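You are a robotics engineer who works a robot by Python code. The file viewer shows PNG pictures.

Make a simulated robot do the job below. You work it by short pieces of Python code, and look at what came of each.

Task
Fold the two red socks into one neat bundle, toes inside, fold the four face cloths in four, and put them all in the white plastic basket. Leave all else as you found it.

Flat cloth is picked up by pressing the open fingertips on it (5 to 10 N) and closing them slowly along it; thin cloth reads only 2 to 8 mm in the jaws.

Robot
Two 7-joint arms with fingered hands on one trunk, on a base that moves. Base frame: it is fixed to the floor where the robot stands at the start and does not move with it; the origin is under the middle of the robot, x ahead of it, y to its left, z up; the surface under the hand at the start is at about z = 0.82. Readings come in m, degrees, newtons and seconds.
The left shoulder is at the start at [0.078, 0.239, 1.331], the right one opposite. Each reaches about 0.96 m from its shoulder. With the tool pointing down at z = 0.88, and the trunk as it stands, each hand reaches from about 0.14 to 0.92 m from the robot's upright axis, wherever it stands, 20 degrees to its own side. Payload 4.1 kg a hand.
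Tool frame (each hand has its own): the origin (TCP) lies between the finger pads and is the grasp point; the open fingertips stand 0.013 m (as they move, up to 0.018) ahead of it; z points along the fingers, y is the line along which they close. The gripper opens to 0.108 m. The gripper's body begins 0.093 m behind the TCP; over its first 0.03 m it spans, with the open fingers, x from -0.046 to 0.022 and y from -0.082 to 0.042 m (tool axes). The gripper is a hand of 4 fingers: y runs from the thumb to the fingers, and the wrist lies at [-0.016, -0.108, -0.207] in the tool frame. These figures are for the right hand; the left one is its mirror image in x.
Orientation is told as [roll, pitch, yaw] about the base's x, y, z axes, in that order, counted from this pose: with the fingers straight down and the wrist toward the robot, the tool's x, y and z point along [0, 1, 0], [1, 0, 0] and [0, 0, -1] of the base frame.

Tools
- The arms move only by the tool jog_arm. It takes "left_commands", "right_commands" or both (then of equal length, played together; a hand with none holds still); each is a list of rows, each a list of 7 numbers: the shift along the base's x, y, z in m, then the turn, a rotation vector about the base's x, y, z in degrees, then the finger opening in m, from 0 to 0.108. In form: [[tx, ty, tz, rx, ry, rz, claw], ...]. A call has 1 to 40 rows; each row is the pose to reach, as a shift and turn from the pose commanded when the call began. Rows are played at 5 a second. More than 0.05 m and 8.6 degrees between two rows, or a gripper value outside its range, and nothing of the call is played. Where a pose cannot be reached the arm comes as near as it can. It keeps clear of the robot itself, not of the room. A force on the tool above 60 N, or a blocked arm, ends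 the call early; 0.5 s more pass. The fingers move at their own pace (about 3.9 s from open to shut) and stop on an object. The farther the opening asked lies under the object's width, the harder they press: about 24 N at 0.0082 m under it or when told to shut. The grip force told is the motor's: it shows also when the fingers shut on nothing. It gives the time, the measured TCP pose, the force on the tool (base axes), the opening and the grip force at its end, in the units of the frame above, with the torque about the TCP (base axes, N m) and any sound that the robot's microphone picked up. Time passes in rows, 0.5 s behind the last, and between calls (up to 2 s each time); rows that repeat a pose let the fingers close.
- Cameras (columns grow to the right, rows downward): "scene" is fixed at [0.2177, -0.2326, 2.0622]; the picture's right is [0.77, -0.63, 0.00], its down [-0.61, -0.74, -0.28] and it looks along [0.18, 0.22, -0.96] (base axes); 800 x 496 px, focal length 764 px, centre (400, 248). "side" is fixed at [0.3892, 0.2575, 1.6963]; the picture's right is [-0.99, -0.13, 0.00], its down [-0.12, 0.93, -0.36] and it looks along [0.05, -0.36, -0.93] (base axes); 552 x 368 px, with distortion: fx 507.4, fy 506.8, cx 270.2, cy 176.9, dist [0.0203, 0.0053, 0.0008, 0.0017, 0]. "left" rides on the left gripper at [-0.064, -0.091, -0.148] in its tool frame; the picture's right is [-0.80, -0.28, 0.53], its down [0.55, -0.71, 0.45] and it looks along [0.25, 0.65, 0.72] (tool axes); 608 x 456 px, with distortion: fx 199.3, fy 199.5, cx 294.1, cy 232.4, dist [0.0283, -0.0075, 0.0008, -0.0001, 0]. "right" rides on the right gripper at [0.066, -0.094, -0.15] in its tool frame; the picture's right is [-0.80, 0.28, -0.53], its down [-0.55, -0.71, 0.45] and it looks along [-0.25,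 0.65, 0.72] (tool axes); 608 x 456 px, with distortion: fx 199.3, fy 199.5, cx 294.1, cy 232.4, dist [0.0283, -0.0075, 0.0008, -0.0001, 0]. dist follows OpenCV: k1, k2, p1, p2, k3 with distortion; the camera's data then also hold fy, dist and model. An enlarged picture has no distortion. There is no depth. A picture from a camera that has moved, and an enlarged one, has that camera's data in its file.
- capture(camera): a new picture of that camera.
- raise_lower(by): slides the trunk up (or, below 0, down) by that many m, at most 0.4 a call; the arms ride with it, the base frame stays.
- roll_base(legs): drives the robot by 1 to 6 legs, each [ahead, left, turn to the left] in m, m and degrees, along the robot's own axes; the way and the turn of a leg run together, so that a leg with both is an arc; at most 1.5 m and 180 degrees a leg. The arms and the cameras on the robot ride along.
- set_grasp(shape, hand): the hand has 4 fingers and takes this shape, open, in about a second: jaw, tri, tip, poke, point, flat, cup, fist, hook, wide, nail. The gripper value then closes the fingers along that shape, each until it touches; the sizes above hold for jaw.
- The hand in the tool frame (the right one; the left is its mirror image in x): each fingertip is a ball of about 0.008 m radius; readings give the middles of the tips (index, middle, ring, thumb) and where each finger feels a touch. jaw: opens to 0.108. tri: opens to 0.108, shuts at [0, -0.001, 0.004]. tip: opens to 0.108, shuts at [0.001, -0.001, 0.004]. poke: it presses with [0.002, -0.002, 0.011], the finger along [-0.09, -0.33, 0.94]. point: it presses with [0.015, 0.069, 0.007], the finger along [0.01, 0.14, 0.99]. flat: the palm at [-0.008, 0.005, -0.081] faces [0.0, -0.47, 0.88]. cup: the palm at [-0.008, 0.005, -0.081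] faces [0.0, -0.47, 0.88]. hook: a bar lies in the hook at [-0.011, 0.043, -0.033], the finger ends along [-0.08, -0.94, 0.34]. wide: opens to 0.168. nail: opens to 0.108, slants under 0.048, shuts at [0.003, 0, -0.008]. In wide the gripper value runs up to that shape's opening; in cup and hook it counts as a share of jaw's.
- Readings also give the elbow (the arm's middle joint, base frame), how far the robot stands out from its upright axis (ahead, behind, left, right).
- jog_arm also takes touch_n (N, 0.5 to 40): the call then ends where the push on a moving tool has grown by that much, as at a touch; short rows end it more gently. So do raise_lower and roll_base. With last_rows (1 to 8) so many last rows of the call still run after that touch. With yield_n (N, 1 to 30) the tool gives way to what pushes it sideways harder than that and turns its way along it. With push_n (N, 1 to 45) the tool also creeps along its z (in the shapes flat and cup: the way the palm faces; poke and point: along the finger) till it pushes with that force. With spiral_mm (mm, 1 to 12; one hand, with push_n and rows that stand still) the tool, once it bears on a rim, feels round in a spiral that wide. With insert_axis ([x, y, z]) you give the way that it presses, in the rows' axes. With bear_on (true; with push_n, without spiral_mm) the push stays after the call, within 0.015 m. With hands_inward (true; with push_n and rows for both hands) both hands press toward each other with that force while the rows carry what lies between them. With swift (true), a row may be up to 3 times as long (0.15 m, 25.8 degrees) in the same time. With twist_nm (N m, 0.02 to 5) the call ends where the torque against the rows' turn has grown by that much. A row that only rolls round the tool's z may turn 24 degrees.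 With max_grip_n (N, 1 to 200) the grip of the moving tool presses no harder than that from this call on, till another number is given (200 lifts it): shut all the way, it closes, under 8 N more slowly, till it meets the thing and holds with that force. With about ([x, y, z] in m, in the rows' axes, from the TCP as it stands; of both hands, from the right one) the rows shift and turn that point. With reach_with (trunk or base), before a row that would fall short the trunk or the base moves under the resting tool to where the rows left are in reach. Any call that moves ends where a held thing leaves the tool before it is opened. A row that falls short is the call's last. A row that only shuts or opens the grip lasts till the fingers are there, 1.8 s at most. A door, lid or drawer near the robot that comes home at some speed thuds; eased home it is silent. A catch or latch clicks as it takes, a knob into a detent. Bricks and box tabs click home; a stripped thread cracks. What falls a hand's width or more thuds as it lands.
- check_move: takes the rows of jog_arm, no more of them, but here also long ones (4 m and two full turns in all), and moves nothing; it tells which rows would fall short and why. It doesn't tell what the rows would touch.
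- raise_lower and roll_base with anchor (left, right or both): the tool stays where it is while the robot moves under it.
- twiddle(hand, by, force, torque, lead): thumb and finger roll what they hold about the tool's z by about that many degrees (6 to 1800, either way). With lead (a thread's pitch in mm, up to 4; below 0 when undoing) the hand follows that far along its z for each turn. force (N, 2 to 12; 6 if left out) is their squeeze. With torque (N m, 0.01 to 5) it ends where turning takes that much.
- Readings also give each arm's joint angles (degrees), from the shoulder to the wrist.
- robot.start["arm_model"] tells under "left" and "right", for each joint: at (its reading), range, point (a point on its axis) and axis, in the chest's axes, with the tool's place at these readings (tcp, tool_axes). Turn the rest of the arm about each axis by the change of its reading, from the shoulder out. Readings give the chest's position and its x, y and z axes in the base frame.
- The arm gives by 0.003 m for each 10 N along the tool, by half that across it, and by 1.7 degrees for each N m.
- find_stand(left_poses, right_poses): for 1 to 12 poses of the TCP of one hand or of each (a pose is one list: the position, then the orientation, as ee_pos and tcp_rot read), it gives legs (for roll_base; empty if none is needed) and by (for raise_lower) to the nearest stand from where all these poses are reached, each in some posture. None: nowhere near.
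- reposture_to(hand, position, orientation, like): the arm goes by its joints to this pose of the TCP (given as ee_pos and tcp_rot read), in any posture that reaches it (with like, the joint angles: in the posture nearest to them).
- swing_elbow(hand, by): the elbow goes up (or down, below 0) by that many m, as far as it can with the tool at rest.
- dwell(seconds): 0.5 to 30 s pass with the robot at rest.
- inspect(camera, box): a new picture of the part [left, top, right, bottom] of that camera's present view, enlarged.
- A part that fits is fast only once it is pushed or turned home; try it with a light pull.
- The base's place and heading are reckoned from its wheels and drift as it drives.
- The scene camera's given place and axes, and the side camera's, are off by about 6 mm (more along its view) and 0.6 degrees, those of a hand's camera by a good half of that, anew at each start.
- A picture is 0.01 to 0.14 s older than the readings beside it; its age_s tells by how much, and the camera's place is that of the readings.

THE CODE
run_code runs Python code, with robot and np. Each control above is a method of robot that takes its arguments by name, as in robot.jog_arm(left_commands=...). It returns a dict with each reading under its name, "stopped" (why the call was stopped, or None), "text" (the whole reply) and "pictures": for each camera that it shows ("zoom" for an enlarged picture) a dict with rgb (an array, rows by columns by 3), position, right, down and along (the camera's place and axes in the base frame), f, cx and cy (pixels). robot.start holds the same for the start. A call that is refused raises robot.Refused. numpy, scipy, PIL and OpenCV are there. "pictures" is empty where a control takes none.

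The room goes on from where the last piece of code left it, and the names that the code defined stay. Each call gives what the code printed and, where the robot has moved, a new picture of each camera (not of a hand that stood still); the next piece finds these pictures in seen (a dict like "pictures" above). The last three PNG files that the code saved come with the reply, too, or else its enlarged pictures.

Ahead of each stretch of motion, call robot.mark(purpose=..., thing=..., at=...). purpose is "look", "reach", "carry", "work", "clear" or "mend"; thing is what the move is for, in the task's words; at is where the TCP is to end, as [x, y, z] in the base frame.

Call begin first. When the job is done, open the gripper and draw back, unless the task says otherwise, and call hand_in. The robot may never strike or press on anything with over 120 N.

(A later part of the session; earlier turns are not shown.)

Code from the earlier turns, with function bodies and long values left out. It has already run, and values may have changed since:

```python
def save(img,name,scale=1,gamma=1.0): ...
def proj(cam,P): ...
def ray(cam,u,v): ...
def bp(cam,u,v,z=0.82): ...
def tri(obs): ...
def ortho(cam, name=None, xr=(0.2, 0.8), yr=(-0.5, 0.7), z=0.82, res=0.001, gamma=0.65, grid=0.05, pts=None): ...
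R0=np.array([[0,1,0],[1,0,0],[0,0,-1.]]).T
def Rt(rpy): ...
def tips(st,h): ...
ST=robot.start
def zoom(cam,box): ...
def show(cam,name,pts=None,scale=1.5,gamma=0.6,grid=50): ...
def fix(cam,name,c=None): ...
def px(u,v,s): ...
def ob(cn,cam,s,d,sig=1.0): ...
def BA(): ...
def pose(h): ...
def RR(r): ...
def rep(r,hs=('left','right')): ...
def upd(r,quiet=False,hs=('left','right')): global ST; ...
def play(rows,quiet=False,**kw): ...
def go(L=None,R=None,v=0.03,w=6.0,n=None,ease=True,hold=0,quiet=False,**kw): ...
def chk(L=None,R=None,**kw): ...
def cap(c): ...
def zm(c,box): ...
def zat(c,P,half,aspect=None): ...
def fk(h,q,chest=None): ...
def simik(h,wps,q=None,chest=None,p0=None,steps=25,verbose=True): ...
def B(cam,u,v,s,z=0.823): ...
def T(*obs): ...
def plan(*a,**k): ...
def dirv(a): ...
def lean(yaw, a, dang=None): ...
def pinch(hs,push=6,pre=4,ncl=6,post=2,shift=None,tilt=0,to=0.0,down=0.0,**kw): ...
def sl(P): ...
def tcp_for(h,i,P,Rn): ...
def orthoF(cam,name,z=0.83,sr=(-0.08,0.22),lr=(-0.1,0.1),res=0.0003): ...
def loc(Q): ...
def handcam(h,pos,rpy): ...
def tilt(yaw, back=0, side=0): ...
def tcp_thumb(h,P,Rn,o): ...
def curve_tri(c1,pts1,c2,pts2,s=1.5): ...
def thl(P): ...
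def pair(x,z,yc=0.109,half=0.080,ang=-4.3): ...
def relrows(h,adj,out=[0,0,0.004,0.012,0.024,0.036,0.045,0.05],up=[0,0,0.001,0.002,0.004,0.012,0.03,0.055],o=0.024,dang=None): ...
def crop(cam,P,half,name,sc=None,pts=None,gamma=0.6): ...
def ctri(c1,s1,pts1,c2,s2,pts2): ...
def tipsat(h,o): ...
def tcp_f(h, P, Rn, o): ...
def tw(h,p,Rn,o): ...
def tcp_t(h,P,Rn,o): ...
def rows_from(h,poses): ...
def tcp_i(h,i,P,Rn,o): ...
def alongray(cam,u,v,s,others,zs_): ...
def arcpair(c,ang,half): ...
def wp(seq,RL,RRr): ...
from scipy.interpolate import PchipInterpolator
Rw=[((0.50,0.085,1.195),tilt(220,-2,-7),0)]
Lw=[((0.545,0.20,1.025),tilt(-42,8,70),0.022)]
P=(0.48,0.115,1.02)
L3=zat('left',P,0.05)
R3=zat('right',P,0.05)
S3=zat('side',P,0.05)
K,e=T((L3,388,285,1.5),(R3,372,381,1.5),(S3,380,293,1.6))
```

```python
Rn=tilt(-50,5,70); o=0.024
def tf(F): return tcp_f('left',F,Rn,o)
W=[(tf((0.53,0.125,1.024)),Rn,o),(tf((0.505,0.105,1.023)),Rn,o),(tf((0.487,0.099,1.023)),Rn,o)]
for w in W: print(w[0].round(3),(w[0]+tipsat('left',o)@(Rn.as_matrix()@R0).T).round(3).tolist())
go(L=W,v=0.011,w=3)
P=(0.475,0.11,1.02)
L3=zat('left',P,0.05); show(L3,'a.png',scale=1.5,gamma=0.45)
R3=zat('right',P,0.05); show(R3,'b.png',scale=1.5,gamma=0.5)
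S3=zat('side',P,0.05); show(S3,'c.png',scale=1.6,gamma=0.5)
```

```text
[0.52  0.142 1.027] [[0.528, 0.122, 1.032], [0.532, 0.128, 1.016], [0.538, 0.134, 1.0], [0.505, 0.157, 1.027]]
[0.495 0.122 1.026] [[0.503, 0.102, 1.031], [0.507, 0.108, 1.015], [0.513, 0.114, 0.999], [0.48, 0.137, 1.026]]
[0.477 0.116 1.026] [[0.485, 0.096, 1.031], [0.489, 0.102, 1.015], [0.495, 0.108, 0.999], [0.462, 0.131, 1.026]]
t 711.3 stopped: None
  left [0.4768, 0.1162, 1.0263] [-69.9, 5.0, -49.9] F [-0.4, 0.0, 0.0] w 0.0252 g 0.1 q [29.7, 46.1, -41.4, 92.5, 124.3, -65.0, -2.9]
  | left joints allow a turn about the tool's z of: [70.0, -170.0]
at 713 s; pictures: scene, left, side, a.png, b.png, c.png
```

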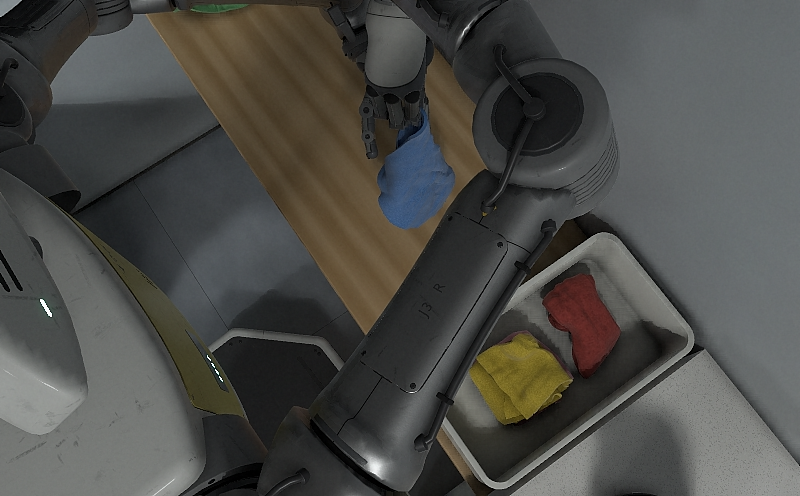

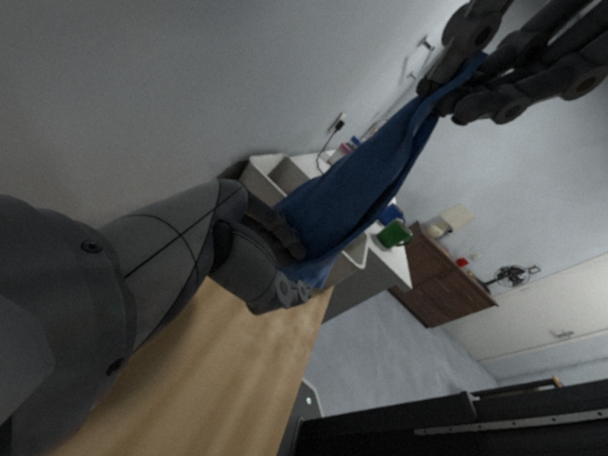

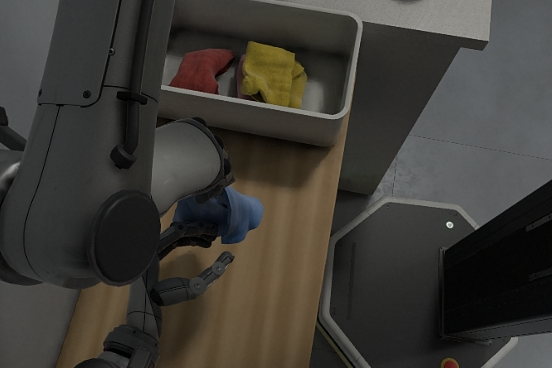

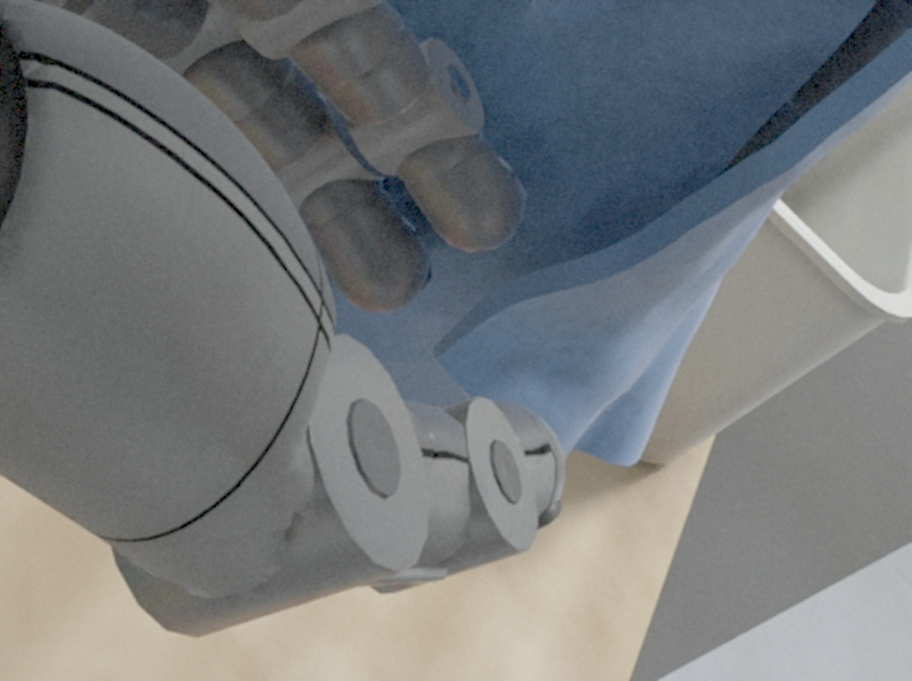

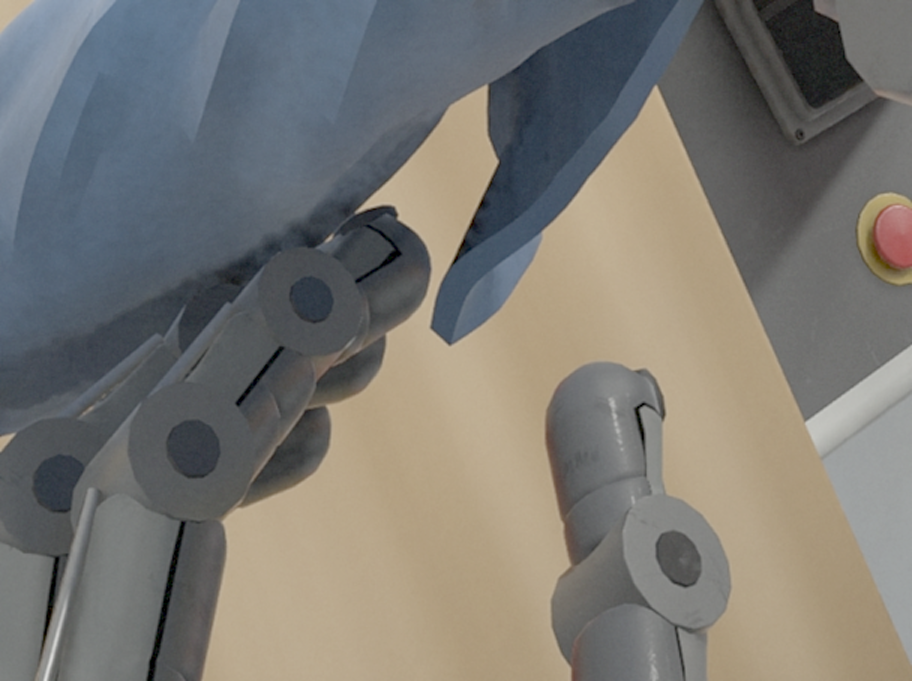

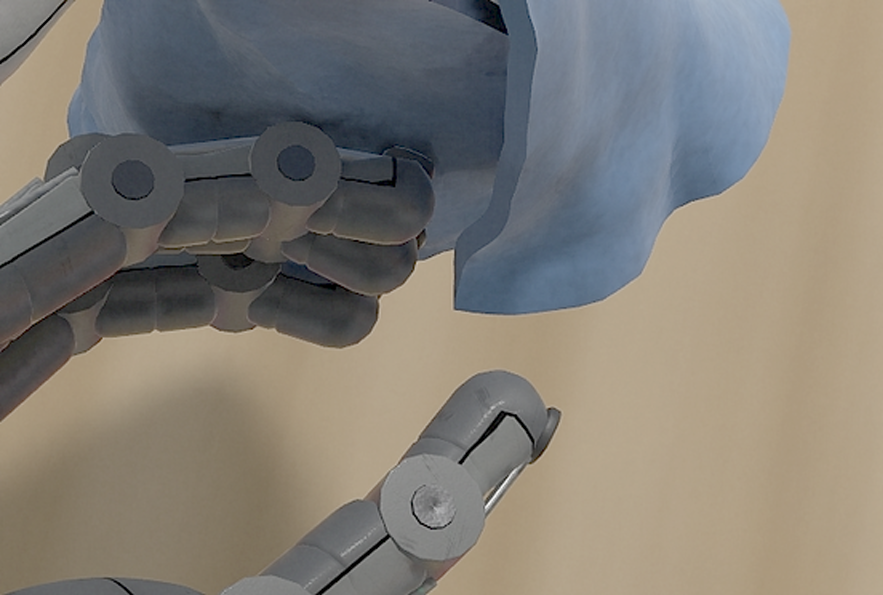

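```python
K,e=T((L3,438,352,1.5),(R3,442,336,1.5),(S3,456,302,1.6)); print(K,e)
print('outer'); E1=ctri(L3,1.5,[(490,305),(600,265),(700,205),(800,135)],R3,1.5,[(442,336),(455,280),(530,225),(590,155),(650,70),(690,0)])
print('lower'); E2=ctri(S3,1.6,[(500,313),(550,310),(605,298),(640,270),(670,210)],L3,1.5,[(438,354),(470,395),(520,430),(565,452),(632,463)])
print('lower'); E2=ctri(S3,1.6,[(500,313),(550,310),(605,298)],R3,1.5,[(452,342),(500,305),(535,260),(542,232)])
tp=tips(ST,'left'); print(tp.round(3))
print(T((R3,392,268,1.5),(S3,392,198,1.6),(L3,475,200,1.5)))
```

```text
[0.4741 0.1083 1.014 ] 4.1
outer
(490, 305) [0.474 0.104 1.024] 0.1
(600, 265) [0.468 0.102 1.041] 0.2
(700, 205) [0.465 0.099 1.058] 0.1
(800, 135) [0.463 0.095 1.074] 0.1
lower
(500, 313) [0.465 0.109 1.014] 0.1
(550, 310) [0.457 0.108 1.014] 0.0
(605, 298) [0.448 0.105 1.015] 0.0
(640, 270) [0.443 0.098 1.012] 0.1
(670, 210) [0.44  0.083 0.994] 0.0
lower
(500, 313) [0.466 0.109 1.012] 0.0
(550, 310) [0.457 0.107 1.01 ] 0.1
(605, 298) [0.449 0.103 1.005] 0.4
[[0.486 0.096 1.032]
 [0.49  0.101 1.015]
 [0.496 0.109 0.999]
 [0.462 0.13  1.027]]
(array([0.4848, 0.0966, 1.0319]), np.float64(5.6))
at 713 s; pictures: none, as the robot has not moved
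```

```python
Rn=tilt(-52,3,70)
poses=[]
for F,o in (((0.481,0.096,1.0232),0.024),((0.474,0.094,1.0235),0.024),((0.467,0.0925,1.0238),0.020),((0.461,0.0915,1.024),0.020),((0.457,0.091,1.024),0.016),((0.456,0.091,1.024),0.016)):
    poses.append((tcp_f('left',F,Rn,o),Rn,o))
play({'left':rows_from('left',poses)})
P=(0.46,0.105,1.02)
L3=zat('left',P,0.05); show(L3,'a.png',scale=1.5,gamma=0.45)
R3=zat('right',P,0.05); show(R3,'b.png',scale=1.5,gamma=0.5)
S3=zat('side',P,0.05); show(S3,'c.png',scale=1.6,gamma=0.5)
```

```text
t 714.2 stopped: None
  left [0.4485, 0.1057, 1.027] [-70.1, 3.1, -52.2] F [-0.2, -0.2, 0.0] w 0.0175 g 0.1 q [27.4, 46.3, -41.4, 96.8, 123.9, -64.2, -3.9]
  | left joints allow a turn about the tool's z of: [80.0, -180.0]
at 715 s; pictures: scene, left, side, a.png, b.png, c.png
```

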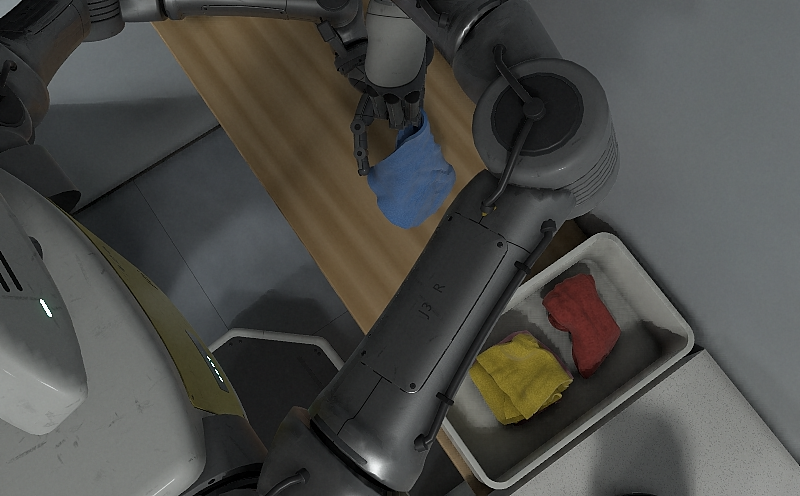

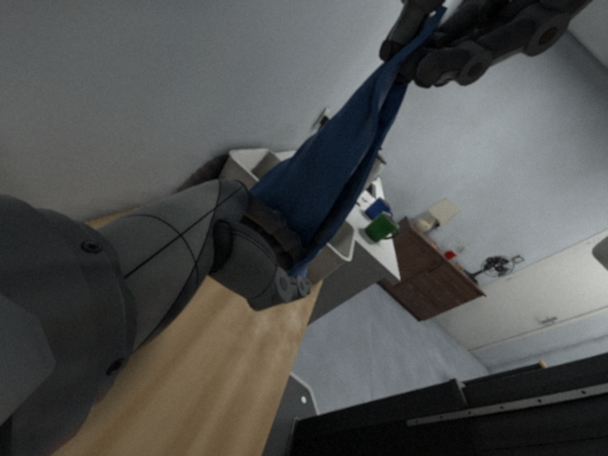

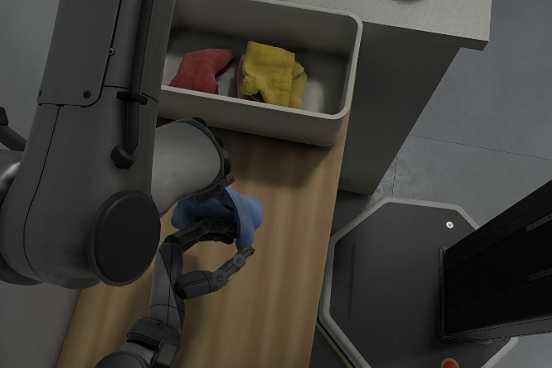

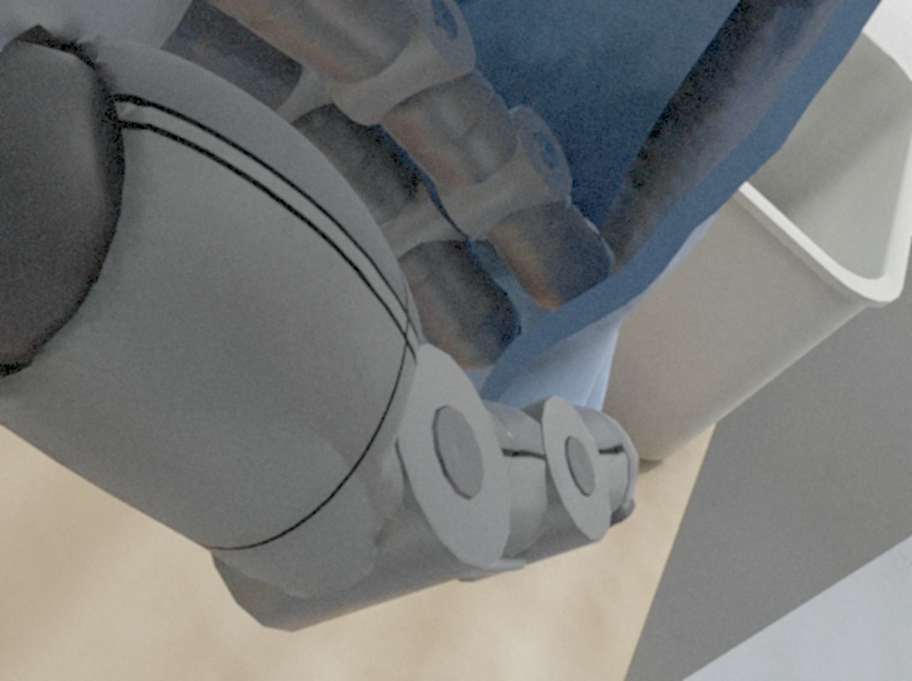

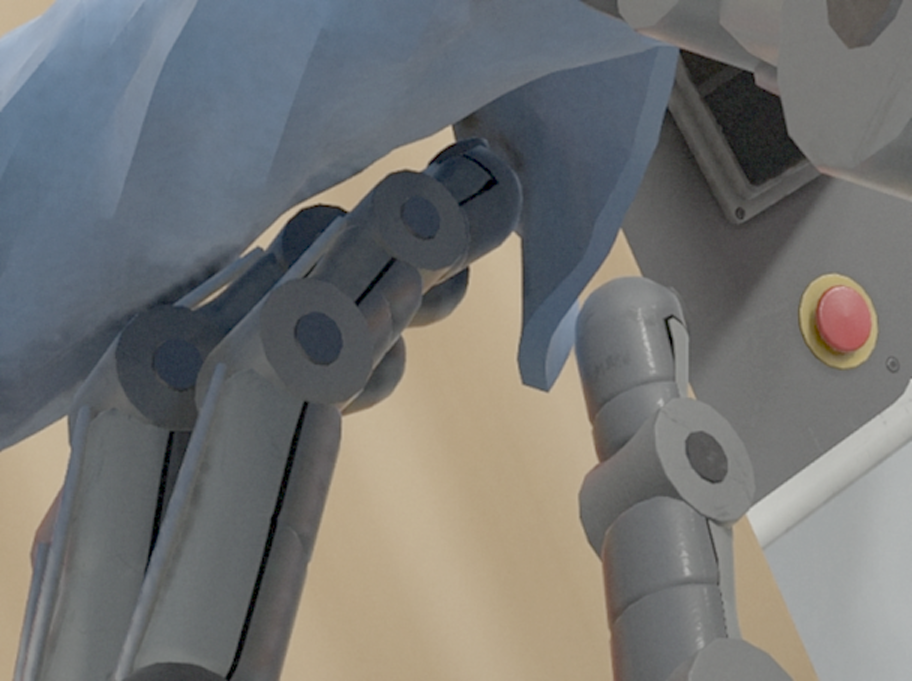

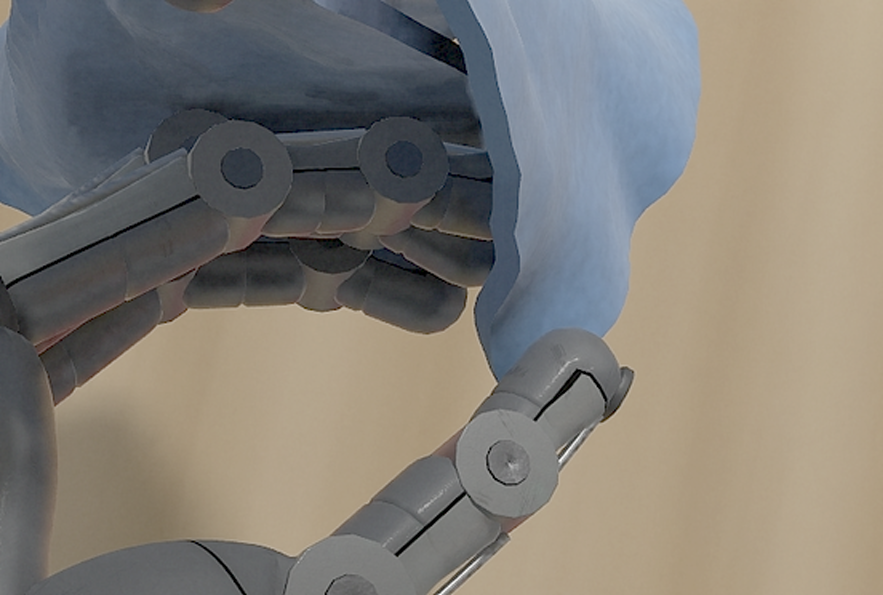

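```python
poses=[]
for F,o in (((0.455,0.0915,1.024),0.010),((0.454,0.0925,1.024),0.005),((0.4535,0.093,1.024),0.0),((0.4535,0.093,1.024),0.0),((0.4535,0.093,1.024),0.0)):
    poses.append((tcp_f('left',F,Rn,o),Rn,o))
play({'left':rows_from('left',poses)})
L3=zat('left',P,0.05); show(L3,'a.png',scale=1.5,gamma=0.45)
R3=zat('right',P,0.05); show(R3,'b.png',scale=1.5,gamma=0.5)
S3=zat('side',P,0.05); show(S3,'c.png',scale=1.6,gamma=0.5)
print(np.linalg.norm(pose('left')[0]-pose('right')[0]))
```

```text
t 716.7 stopped: None
  left [0.4515, 0.1015, 1.0259] [-70.1, 2.7, -52.2] F [0.0, 0.1, -0.1] w 0.0 g 24.0 q [27.6, 45.5, -41.4, 96.1, 123.8, -64.2, -4.3]
  | left_mean force: [0.65, 0.15, -0.02]
  | right_mean force: [0.9, -0.38, -0.15]
  | left joints allow a turn about the tool's z of: [80.0, -180.0]
0.17630794083080895
at 719 s; pictures: scene, left, side, a.png, b.png, c.png
```

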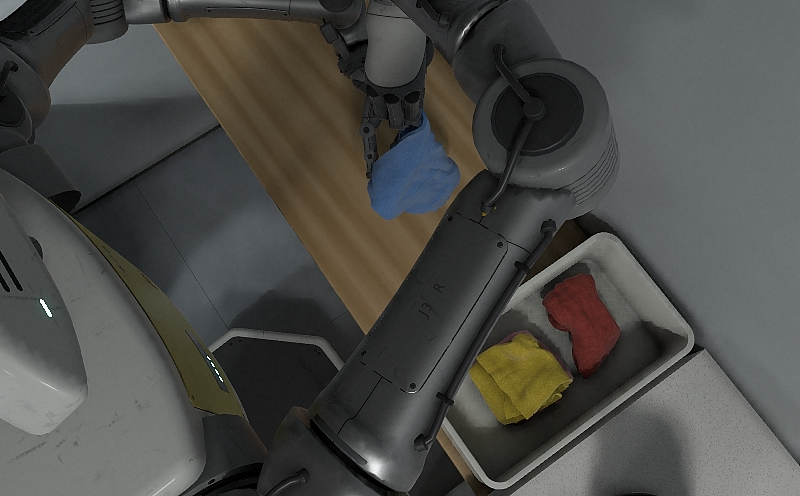

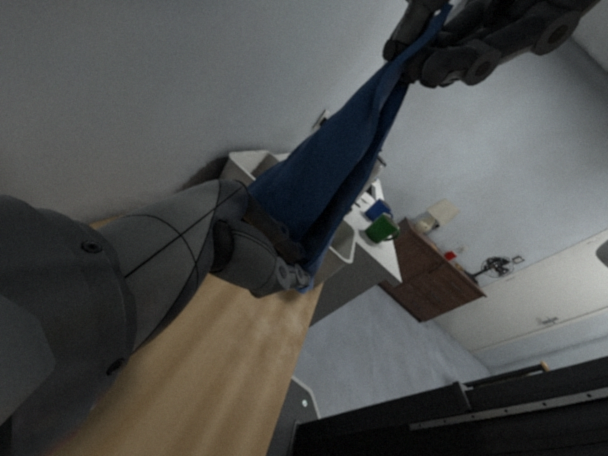

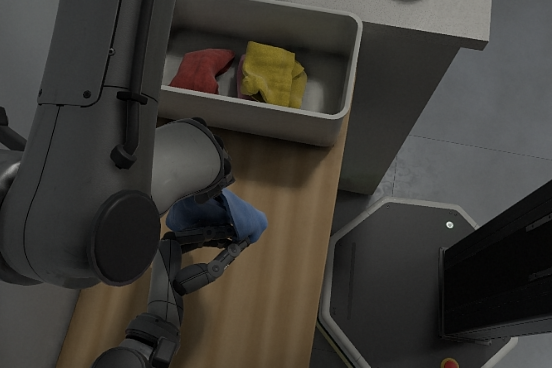

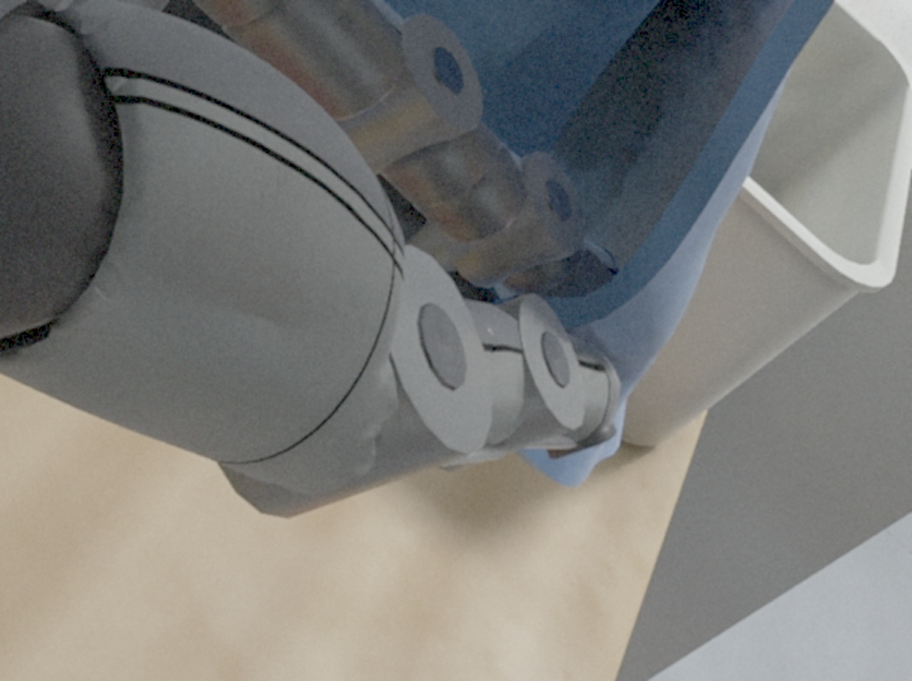

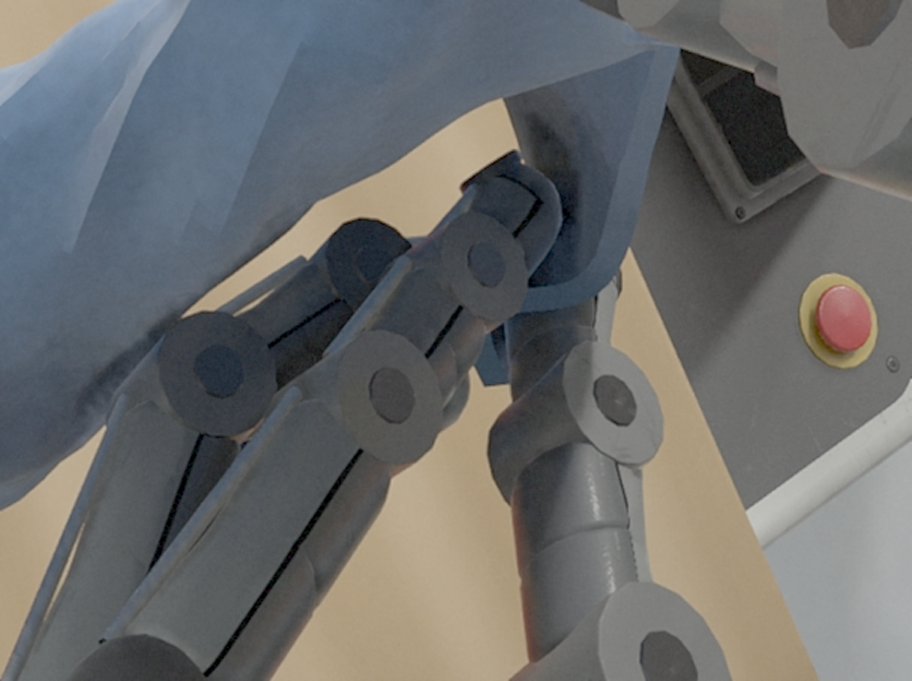

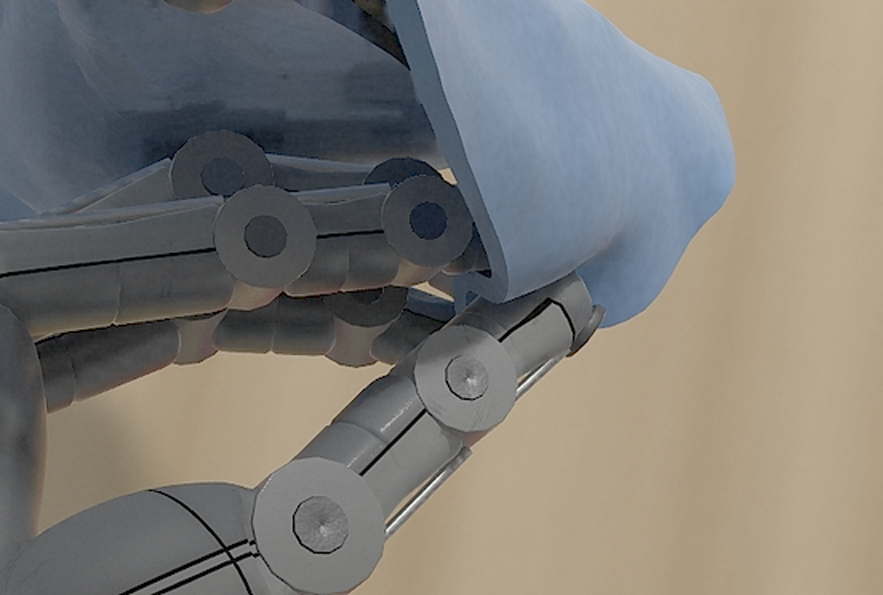

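```python
robot.mark(purpose='work',thing='blue face cloth',at=[0.57,0.215,1.11])
pR,rR=pose('right'); pL,rL=pose('left')
# key frames: t, R pos, R(yaw,back,side), L pos, L(yaw,back,side)
KF=[(0,pR,(220,-2,-7),pL,(-52,3,70)),
    (9,(0.502,0.078,1.192),(168,-1,-7),(0.455,0.125,1.032),(-44,2,69)),
    (18,(0.508,0.065,1.185),(108,0,-7),(0.48,0.16,1.045),(-32,1,60)),
    (26,(0.53,0.04,1.16),(58,0,-6),(0.52,0.195,1.075),(-23,0,38)),
    (34,(0.56,0.027,1.122),(24,0,-5),(0.56,0.213,1.105),(-18,0,12)),
    (38,(0.57,0.026,1.112),(18,0,-5),(0.57,0.214,1.112),(-17,0,5))]
tt=[k[0] for k in KF]; I=PchipInterpolator(tt,np.array([np.r_[k[1],k[2],k[3],k[4]] for k in KF]))
ts=np.r_[0.4,1.2,np.arange(2,38),37.6,38]; V=I(ts)
print('dist',np.linalg.norm(V[:,0:3]-V[:,6:9],axis=1).round(3))
def seg(V):
    return {'right':rows_from('right',[(v[0:3],tilt(*v[3:6]),0) for v in V]),'left':rows_from('left',[(v[6:9],tilt(*v[9:12]),0) for v in V])}
rows=seg(V[:20]); print(robot.check_move(left_commands=np.round(rows['left'],5).tolist(),right_commands=np.round(rows['right'],5).tolist())['text'])
r=play(rows)
if not r['stopped']:
    r=play(seg(V[20:]))
L2=cap('left'); show(L2,'a.png',scale=1.5,gamma=0.5)
R2=cap('right'); show(R2,'b.png',scale=1.5,gamma=0.5)
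S2=zat('side',(0.56,0.12,1.0),0.15); show(S2,'c.png',scale=1.6)
```

```text
dist [0.176 0.176 0.176 0.176 0.175 0.175 0.174 0.174 0.174 0.173 0.173 0.173 0.172 0.172 0.172 0.171 0.171 0.171 0.171 0.172 0.172 0.172 0.173 0.174 0.175 0.176
 0.177 0.178 0.179 0.18  0.182 0.183 0.185 0.186 0.187 0.187 0.188 0.188 0.188 0.188]
every row is in reach
left fingertips at the last pose, as now bent (base frame): [[0.483, 0.155, 1.053], [0.487, 0.163, 1.037], [0.49, 0.177, 1.024], [0.474, 0.166, 1.046]]
right fingertips at the last pose, as now bent (base frame): [[0.504, 0.074, 1.179], [0.517, 0.07, 1.179], [0.535, 0.071, 1.18], [0.507, 0.059, 1.182]]
t 723.1 stopped: None
  right [0.5085, 0.0624, 1.1835] [7.4, -0.3, 101.5] F [-0.3, -0.1, -0.1] w 0.0 g 23.6 q [105.9, 38.1, -102.2, 107.2, 137.0, -32.3, -39.3]
  left [0.4832, 0.1644, 1.0484] [-58.3, 0.9, -30.7] F [1.2, -0.4, -0.2] w 0.0 g 24.2 q [20.6, 60.8, -38.8, 112.6, 113.3, -40.0, 6.8]
  | left joints allow a turn about the tool's z of: [170.0, -200.0]
  | right joints allow a turn about the tool's z of: [40.0, -160.0]
t 729.5 stopped: None
  right [0.5714, 0.0263, 1.1124] [4.5, -0.1, 17.9] F [-2.9, -0.2, -2.2] w 0.0 g 23.6 q [59.2, 34.6, -72.4, 120.6, 30.4, -80.7, 79.8]
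  left [0.5705, 0.2142, 1.1111] [-5.0, -0.1, -17.0] F [0.3, -0.2, 0.7] w 0.0 g 23.8 q [36.7, 63.7, -51.4, 130.1, 38.8, -65.3, 58.6]
  | left joints allow a turn about the tool's z of: [230.0, -100.0]
  | right joints allow a turn about the tool's z of: [90.0, -240.0]
at 730 s; pictures: scene, right, left, side, a.png, b.png, c.png
```

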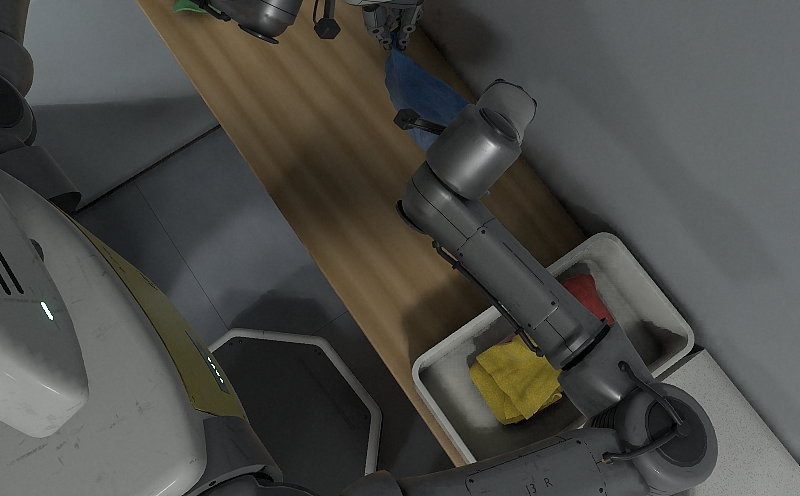

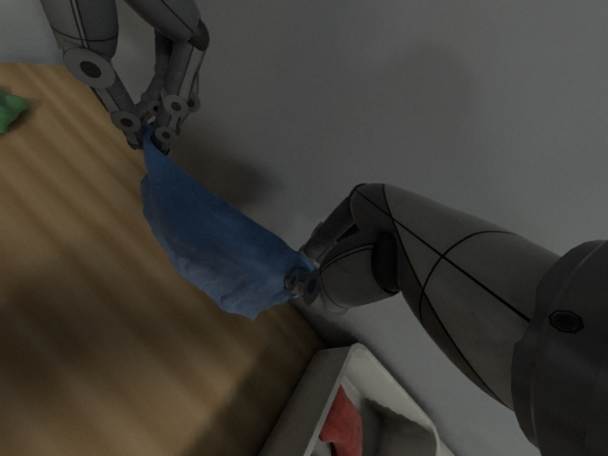

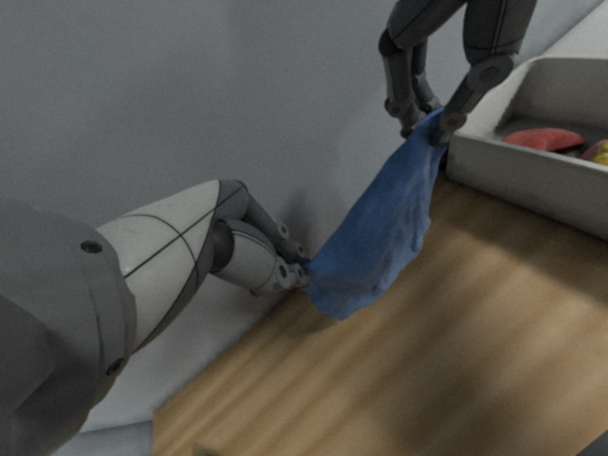

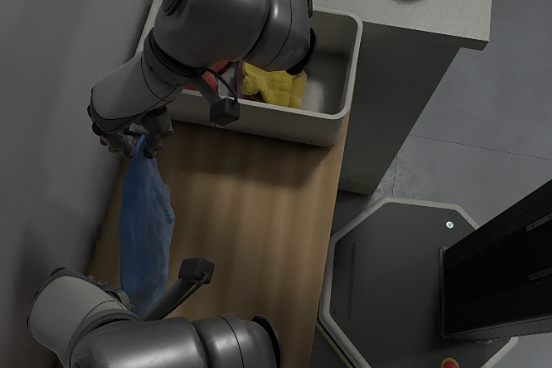

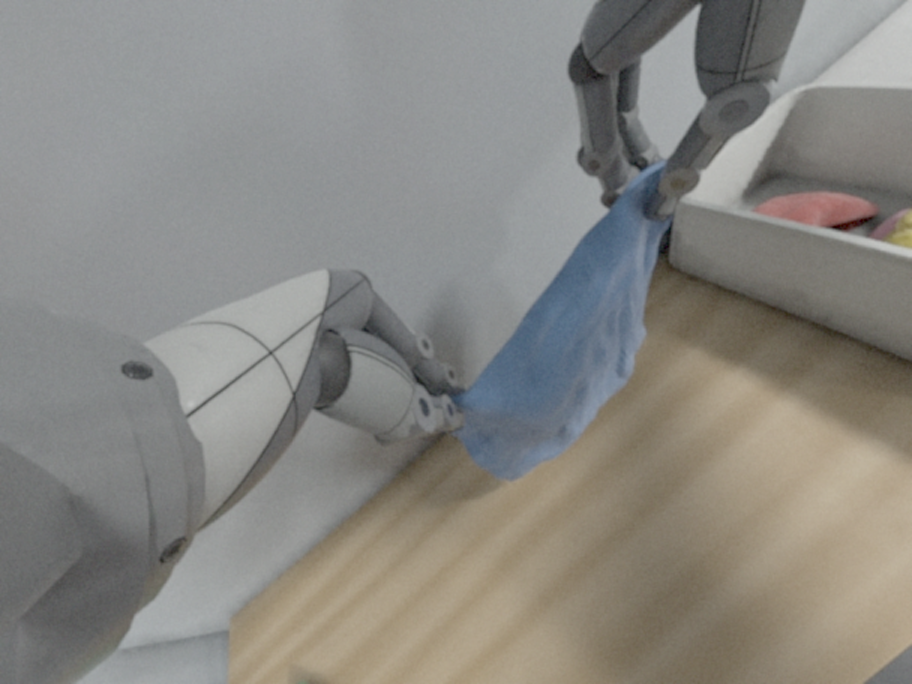

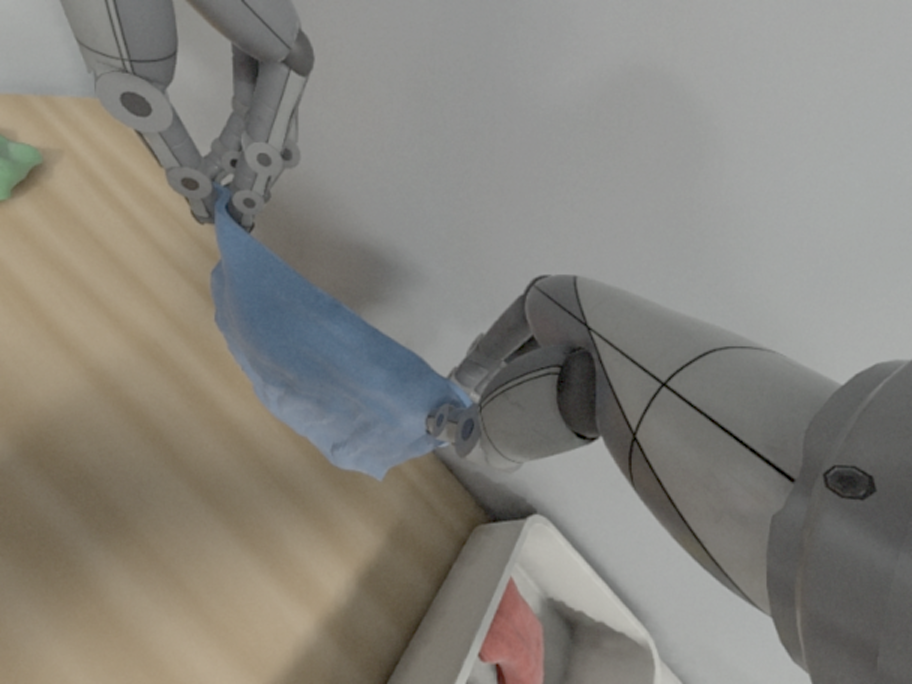

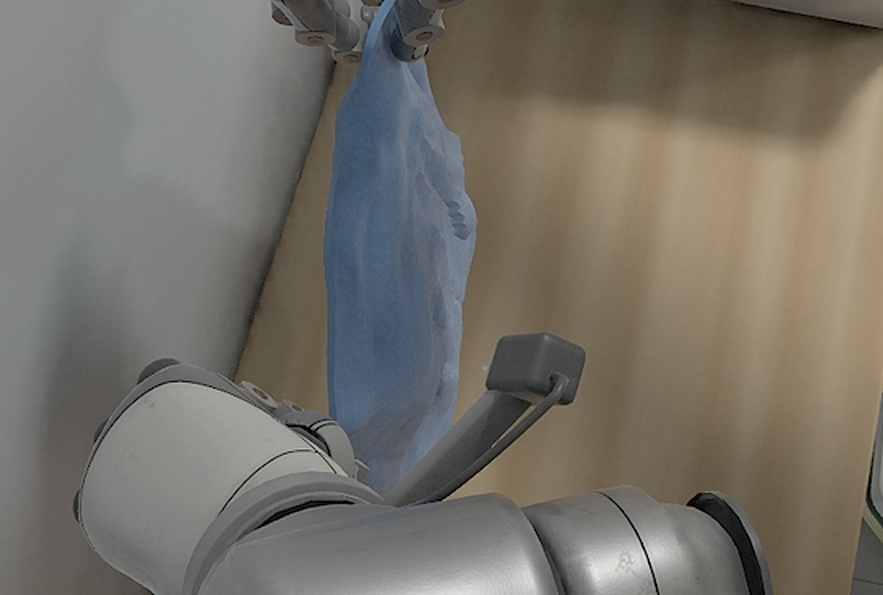

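```python
L2=zat('left',(0.57,0.11,1.0),0.15); show(L2,'a.png',scale=1.5,gamma=0.5)
R2=zat('right',(0.57,0.13,1.0),0.15); show(R2,'b.png',scale=1.5,gamma=0.5)
C2=zat('scene',(0.57,0.14,0.98),0.12); show(C2,'c.png',scale=1.2)
```

```text
at 730 s; pictures: a.png, b.png, c.png
```

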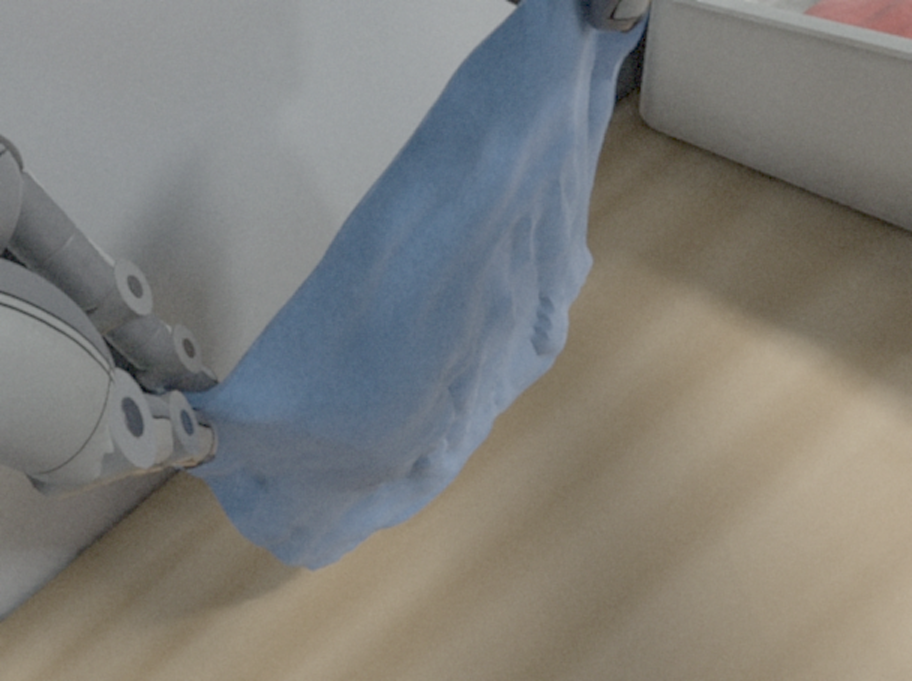

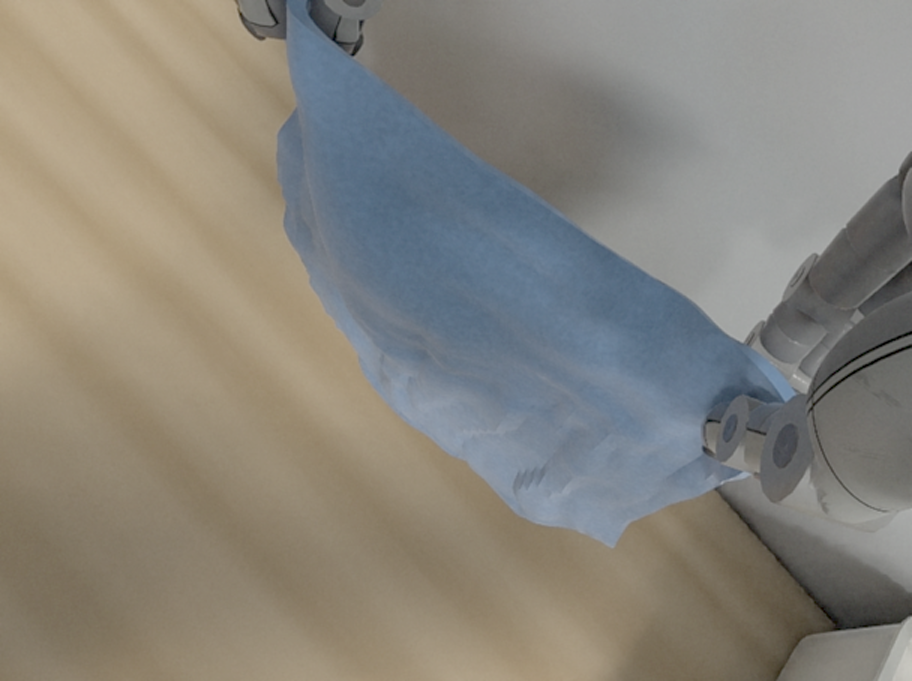

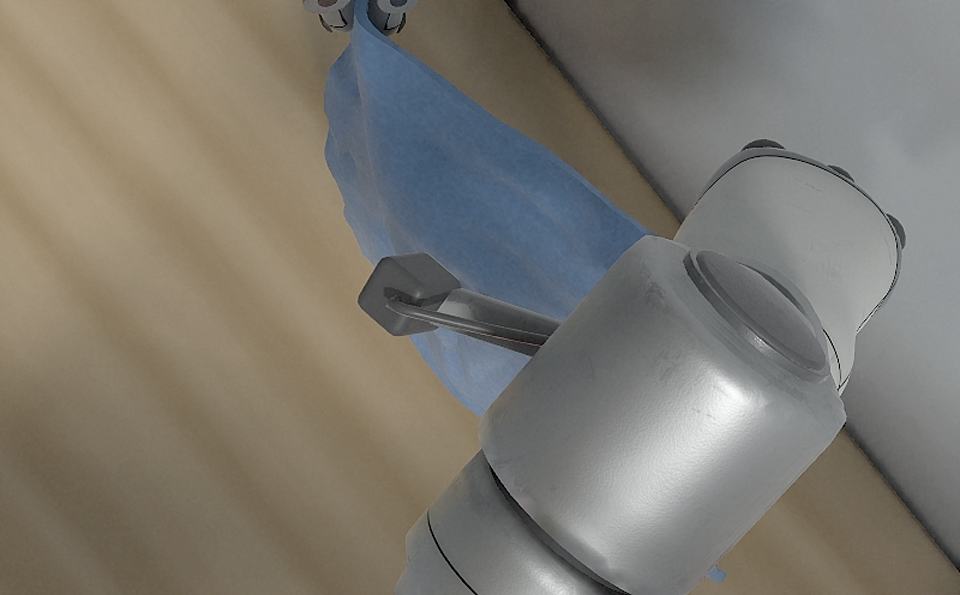

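```python
for z in (1.0,0.95,0.9,0.88): print(z,B(C2,718,575,1.2,z).round(3), proj(R2,B(C2,718,575,1.2,z))*1.5)
for z in (1.0,0.95,0.9,0.88): print(z,B(R2,612,545,1.5,z).round(3), proj(L2,B(R2,612,545,1.5,z))*1.5)
for z in (1.0,0.95,0.9,0.88): print(z,B(L2,310,568,1.5,z).round(3), proj(R2,B(L2,310,568,1.5,z))*1.5)
```

```text
1.0 [ 0.561 -0.015  1.   ] [670.2447 596.0943]
0.95 [ 0.577 -0.004  0.95 ] [636.3845 564.6788]
0.9 [0.594 0.006 0.9  ] [611.8389 541.9054]
0.88 [0.6  0.01 0.88] [603.8127 534.4587]
1.0 [0.559 0.018 1.   ] [641.3724 206.9361]
0.95 [0.576 0.012 0.95 ] [607.0777 243.0536]
0.9 [0.593 0.005 0.9  ] [581.9143 269.5543]
0.88 [0.599 0.002 0.88 ] [573.6302 278.2788]
1.0 [0.547 0.224 1.   ] [240.47   213.6055]
0.95 [0.563 0.23  0.95 ] [280.4992 250.406 ]
0.9 [0.578 0.236 0.9  ] [309.4555 277.0267]
0.88 [0.585 0.238 0.88 ] [318.9129 285.7212]
at 730 s; pictures: none, as the robot has not moved
```

```python
YC,HALF=0.12,0.101
RL=tilt(-17,0,5); RRr=tilt(18,0,-5)
Lw,Rw=wp([(0.578,1.075),(0.556,1.035),(0.506,0.986),(0.458,0.942)],RL,RRr)
robot.mark(purpose='work',thing='blue face cloth',at=[0.458,0.221,0.942])
go(L=Lw,R=Rw,v=0.014,w=4)
L2=cap('left'); show(L2,'a.png',scale=1.5,gamma=0.5)
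R2=cap('right'); show(R2,'b.png',scale=1.5,gamma=0.5)
S2=zat('side',(0.52,0.12,0.85),0.15); show(S2,'c.png',scale=1.6)
```

```text
t 733.7 stopped: None
  left [0.4579, 0.2206, 0.9423] [-4.9, -0.1, -16.9] F [-0.4, -0.6, 0.7] w 0.0 g 23.8 q [11.8, 58.1, -58.0, 126.5, 8.1, -53.8, 62.1]
  right [0.4578, 0.0192, 0.9417] [4.9, 0.1, 17.9] F [-0.5, -0.5, 0.1] w 0.0 g 23.8 q [39.6, 31.3, -86.6, 117.6, 3.1, -75.3, 86.4]
  | left joints allow a turn about the tool's z of: [60.0, -100.0]
  | right joints allow a turn about the tool's z of: [60.0, -220.0]
at 734 s; pictures: scene, right, left, side, a.png, b.png, c.png
```

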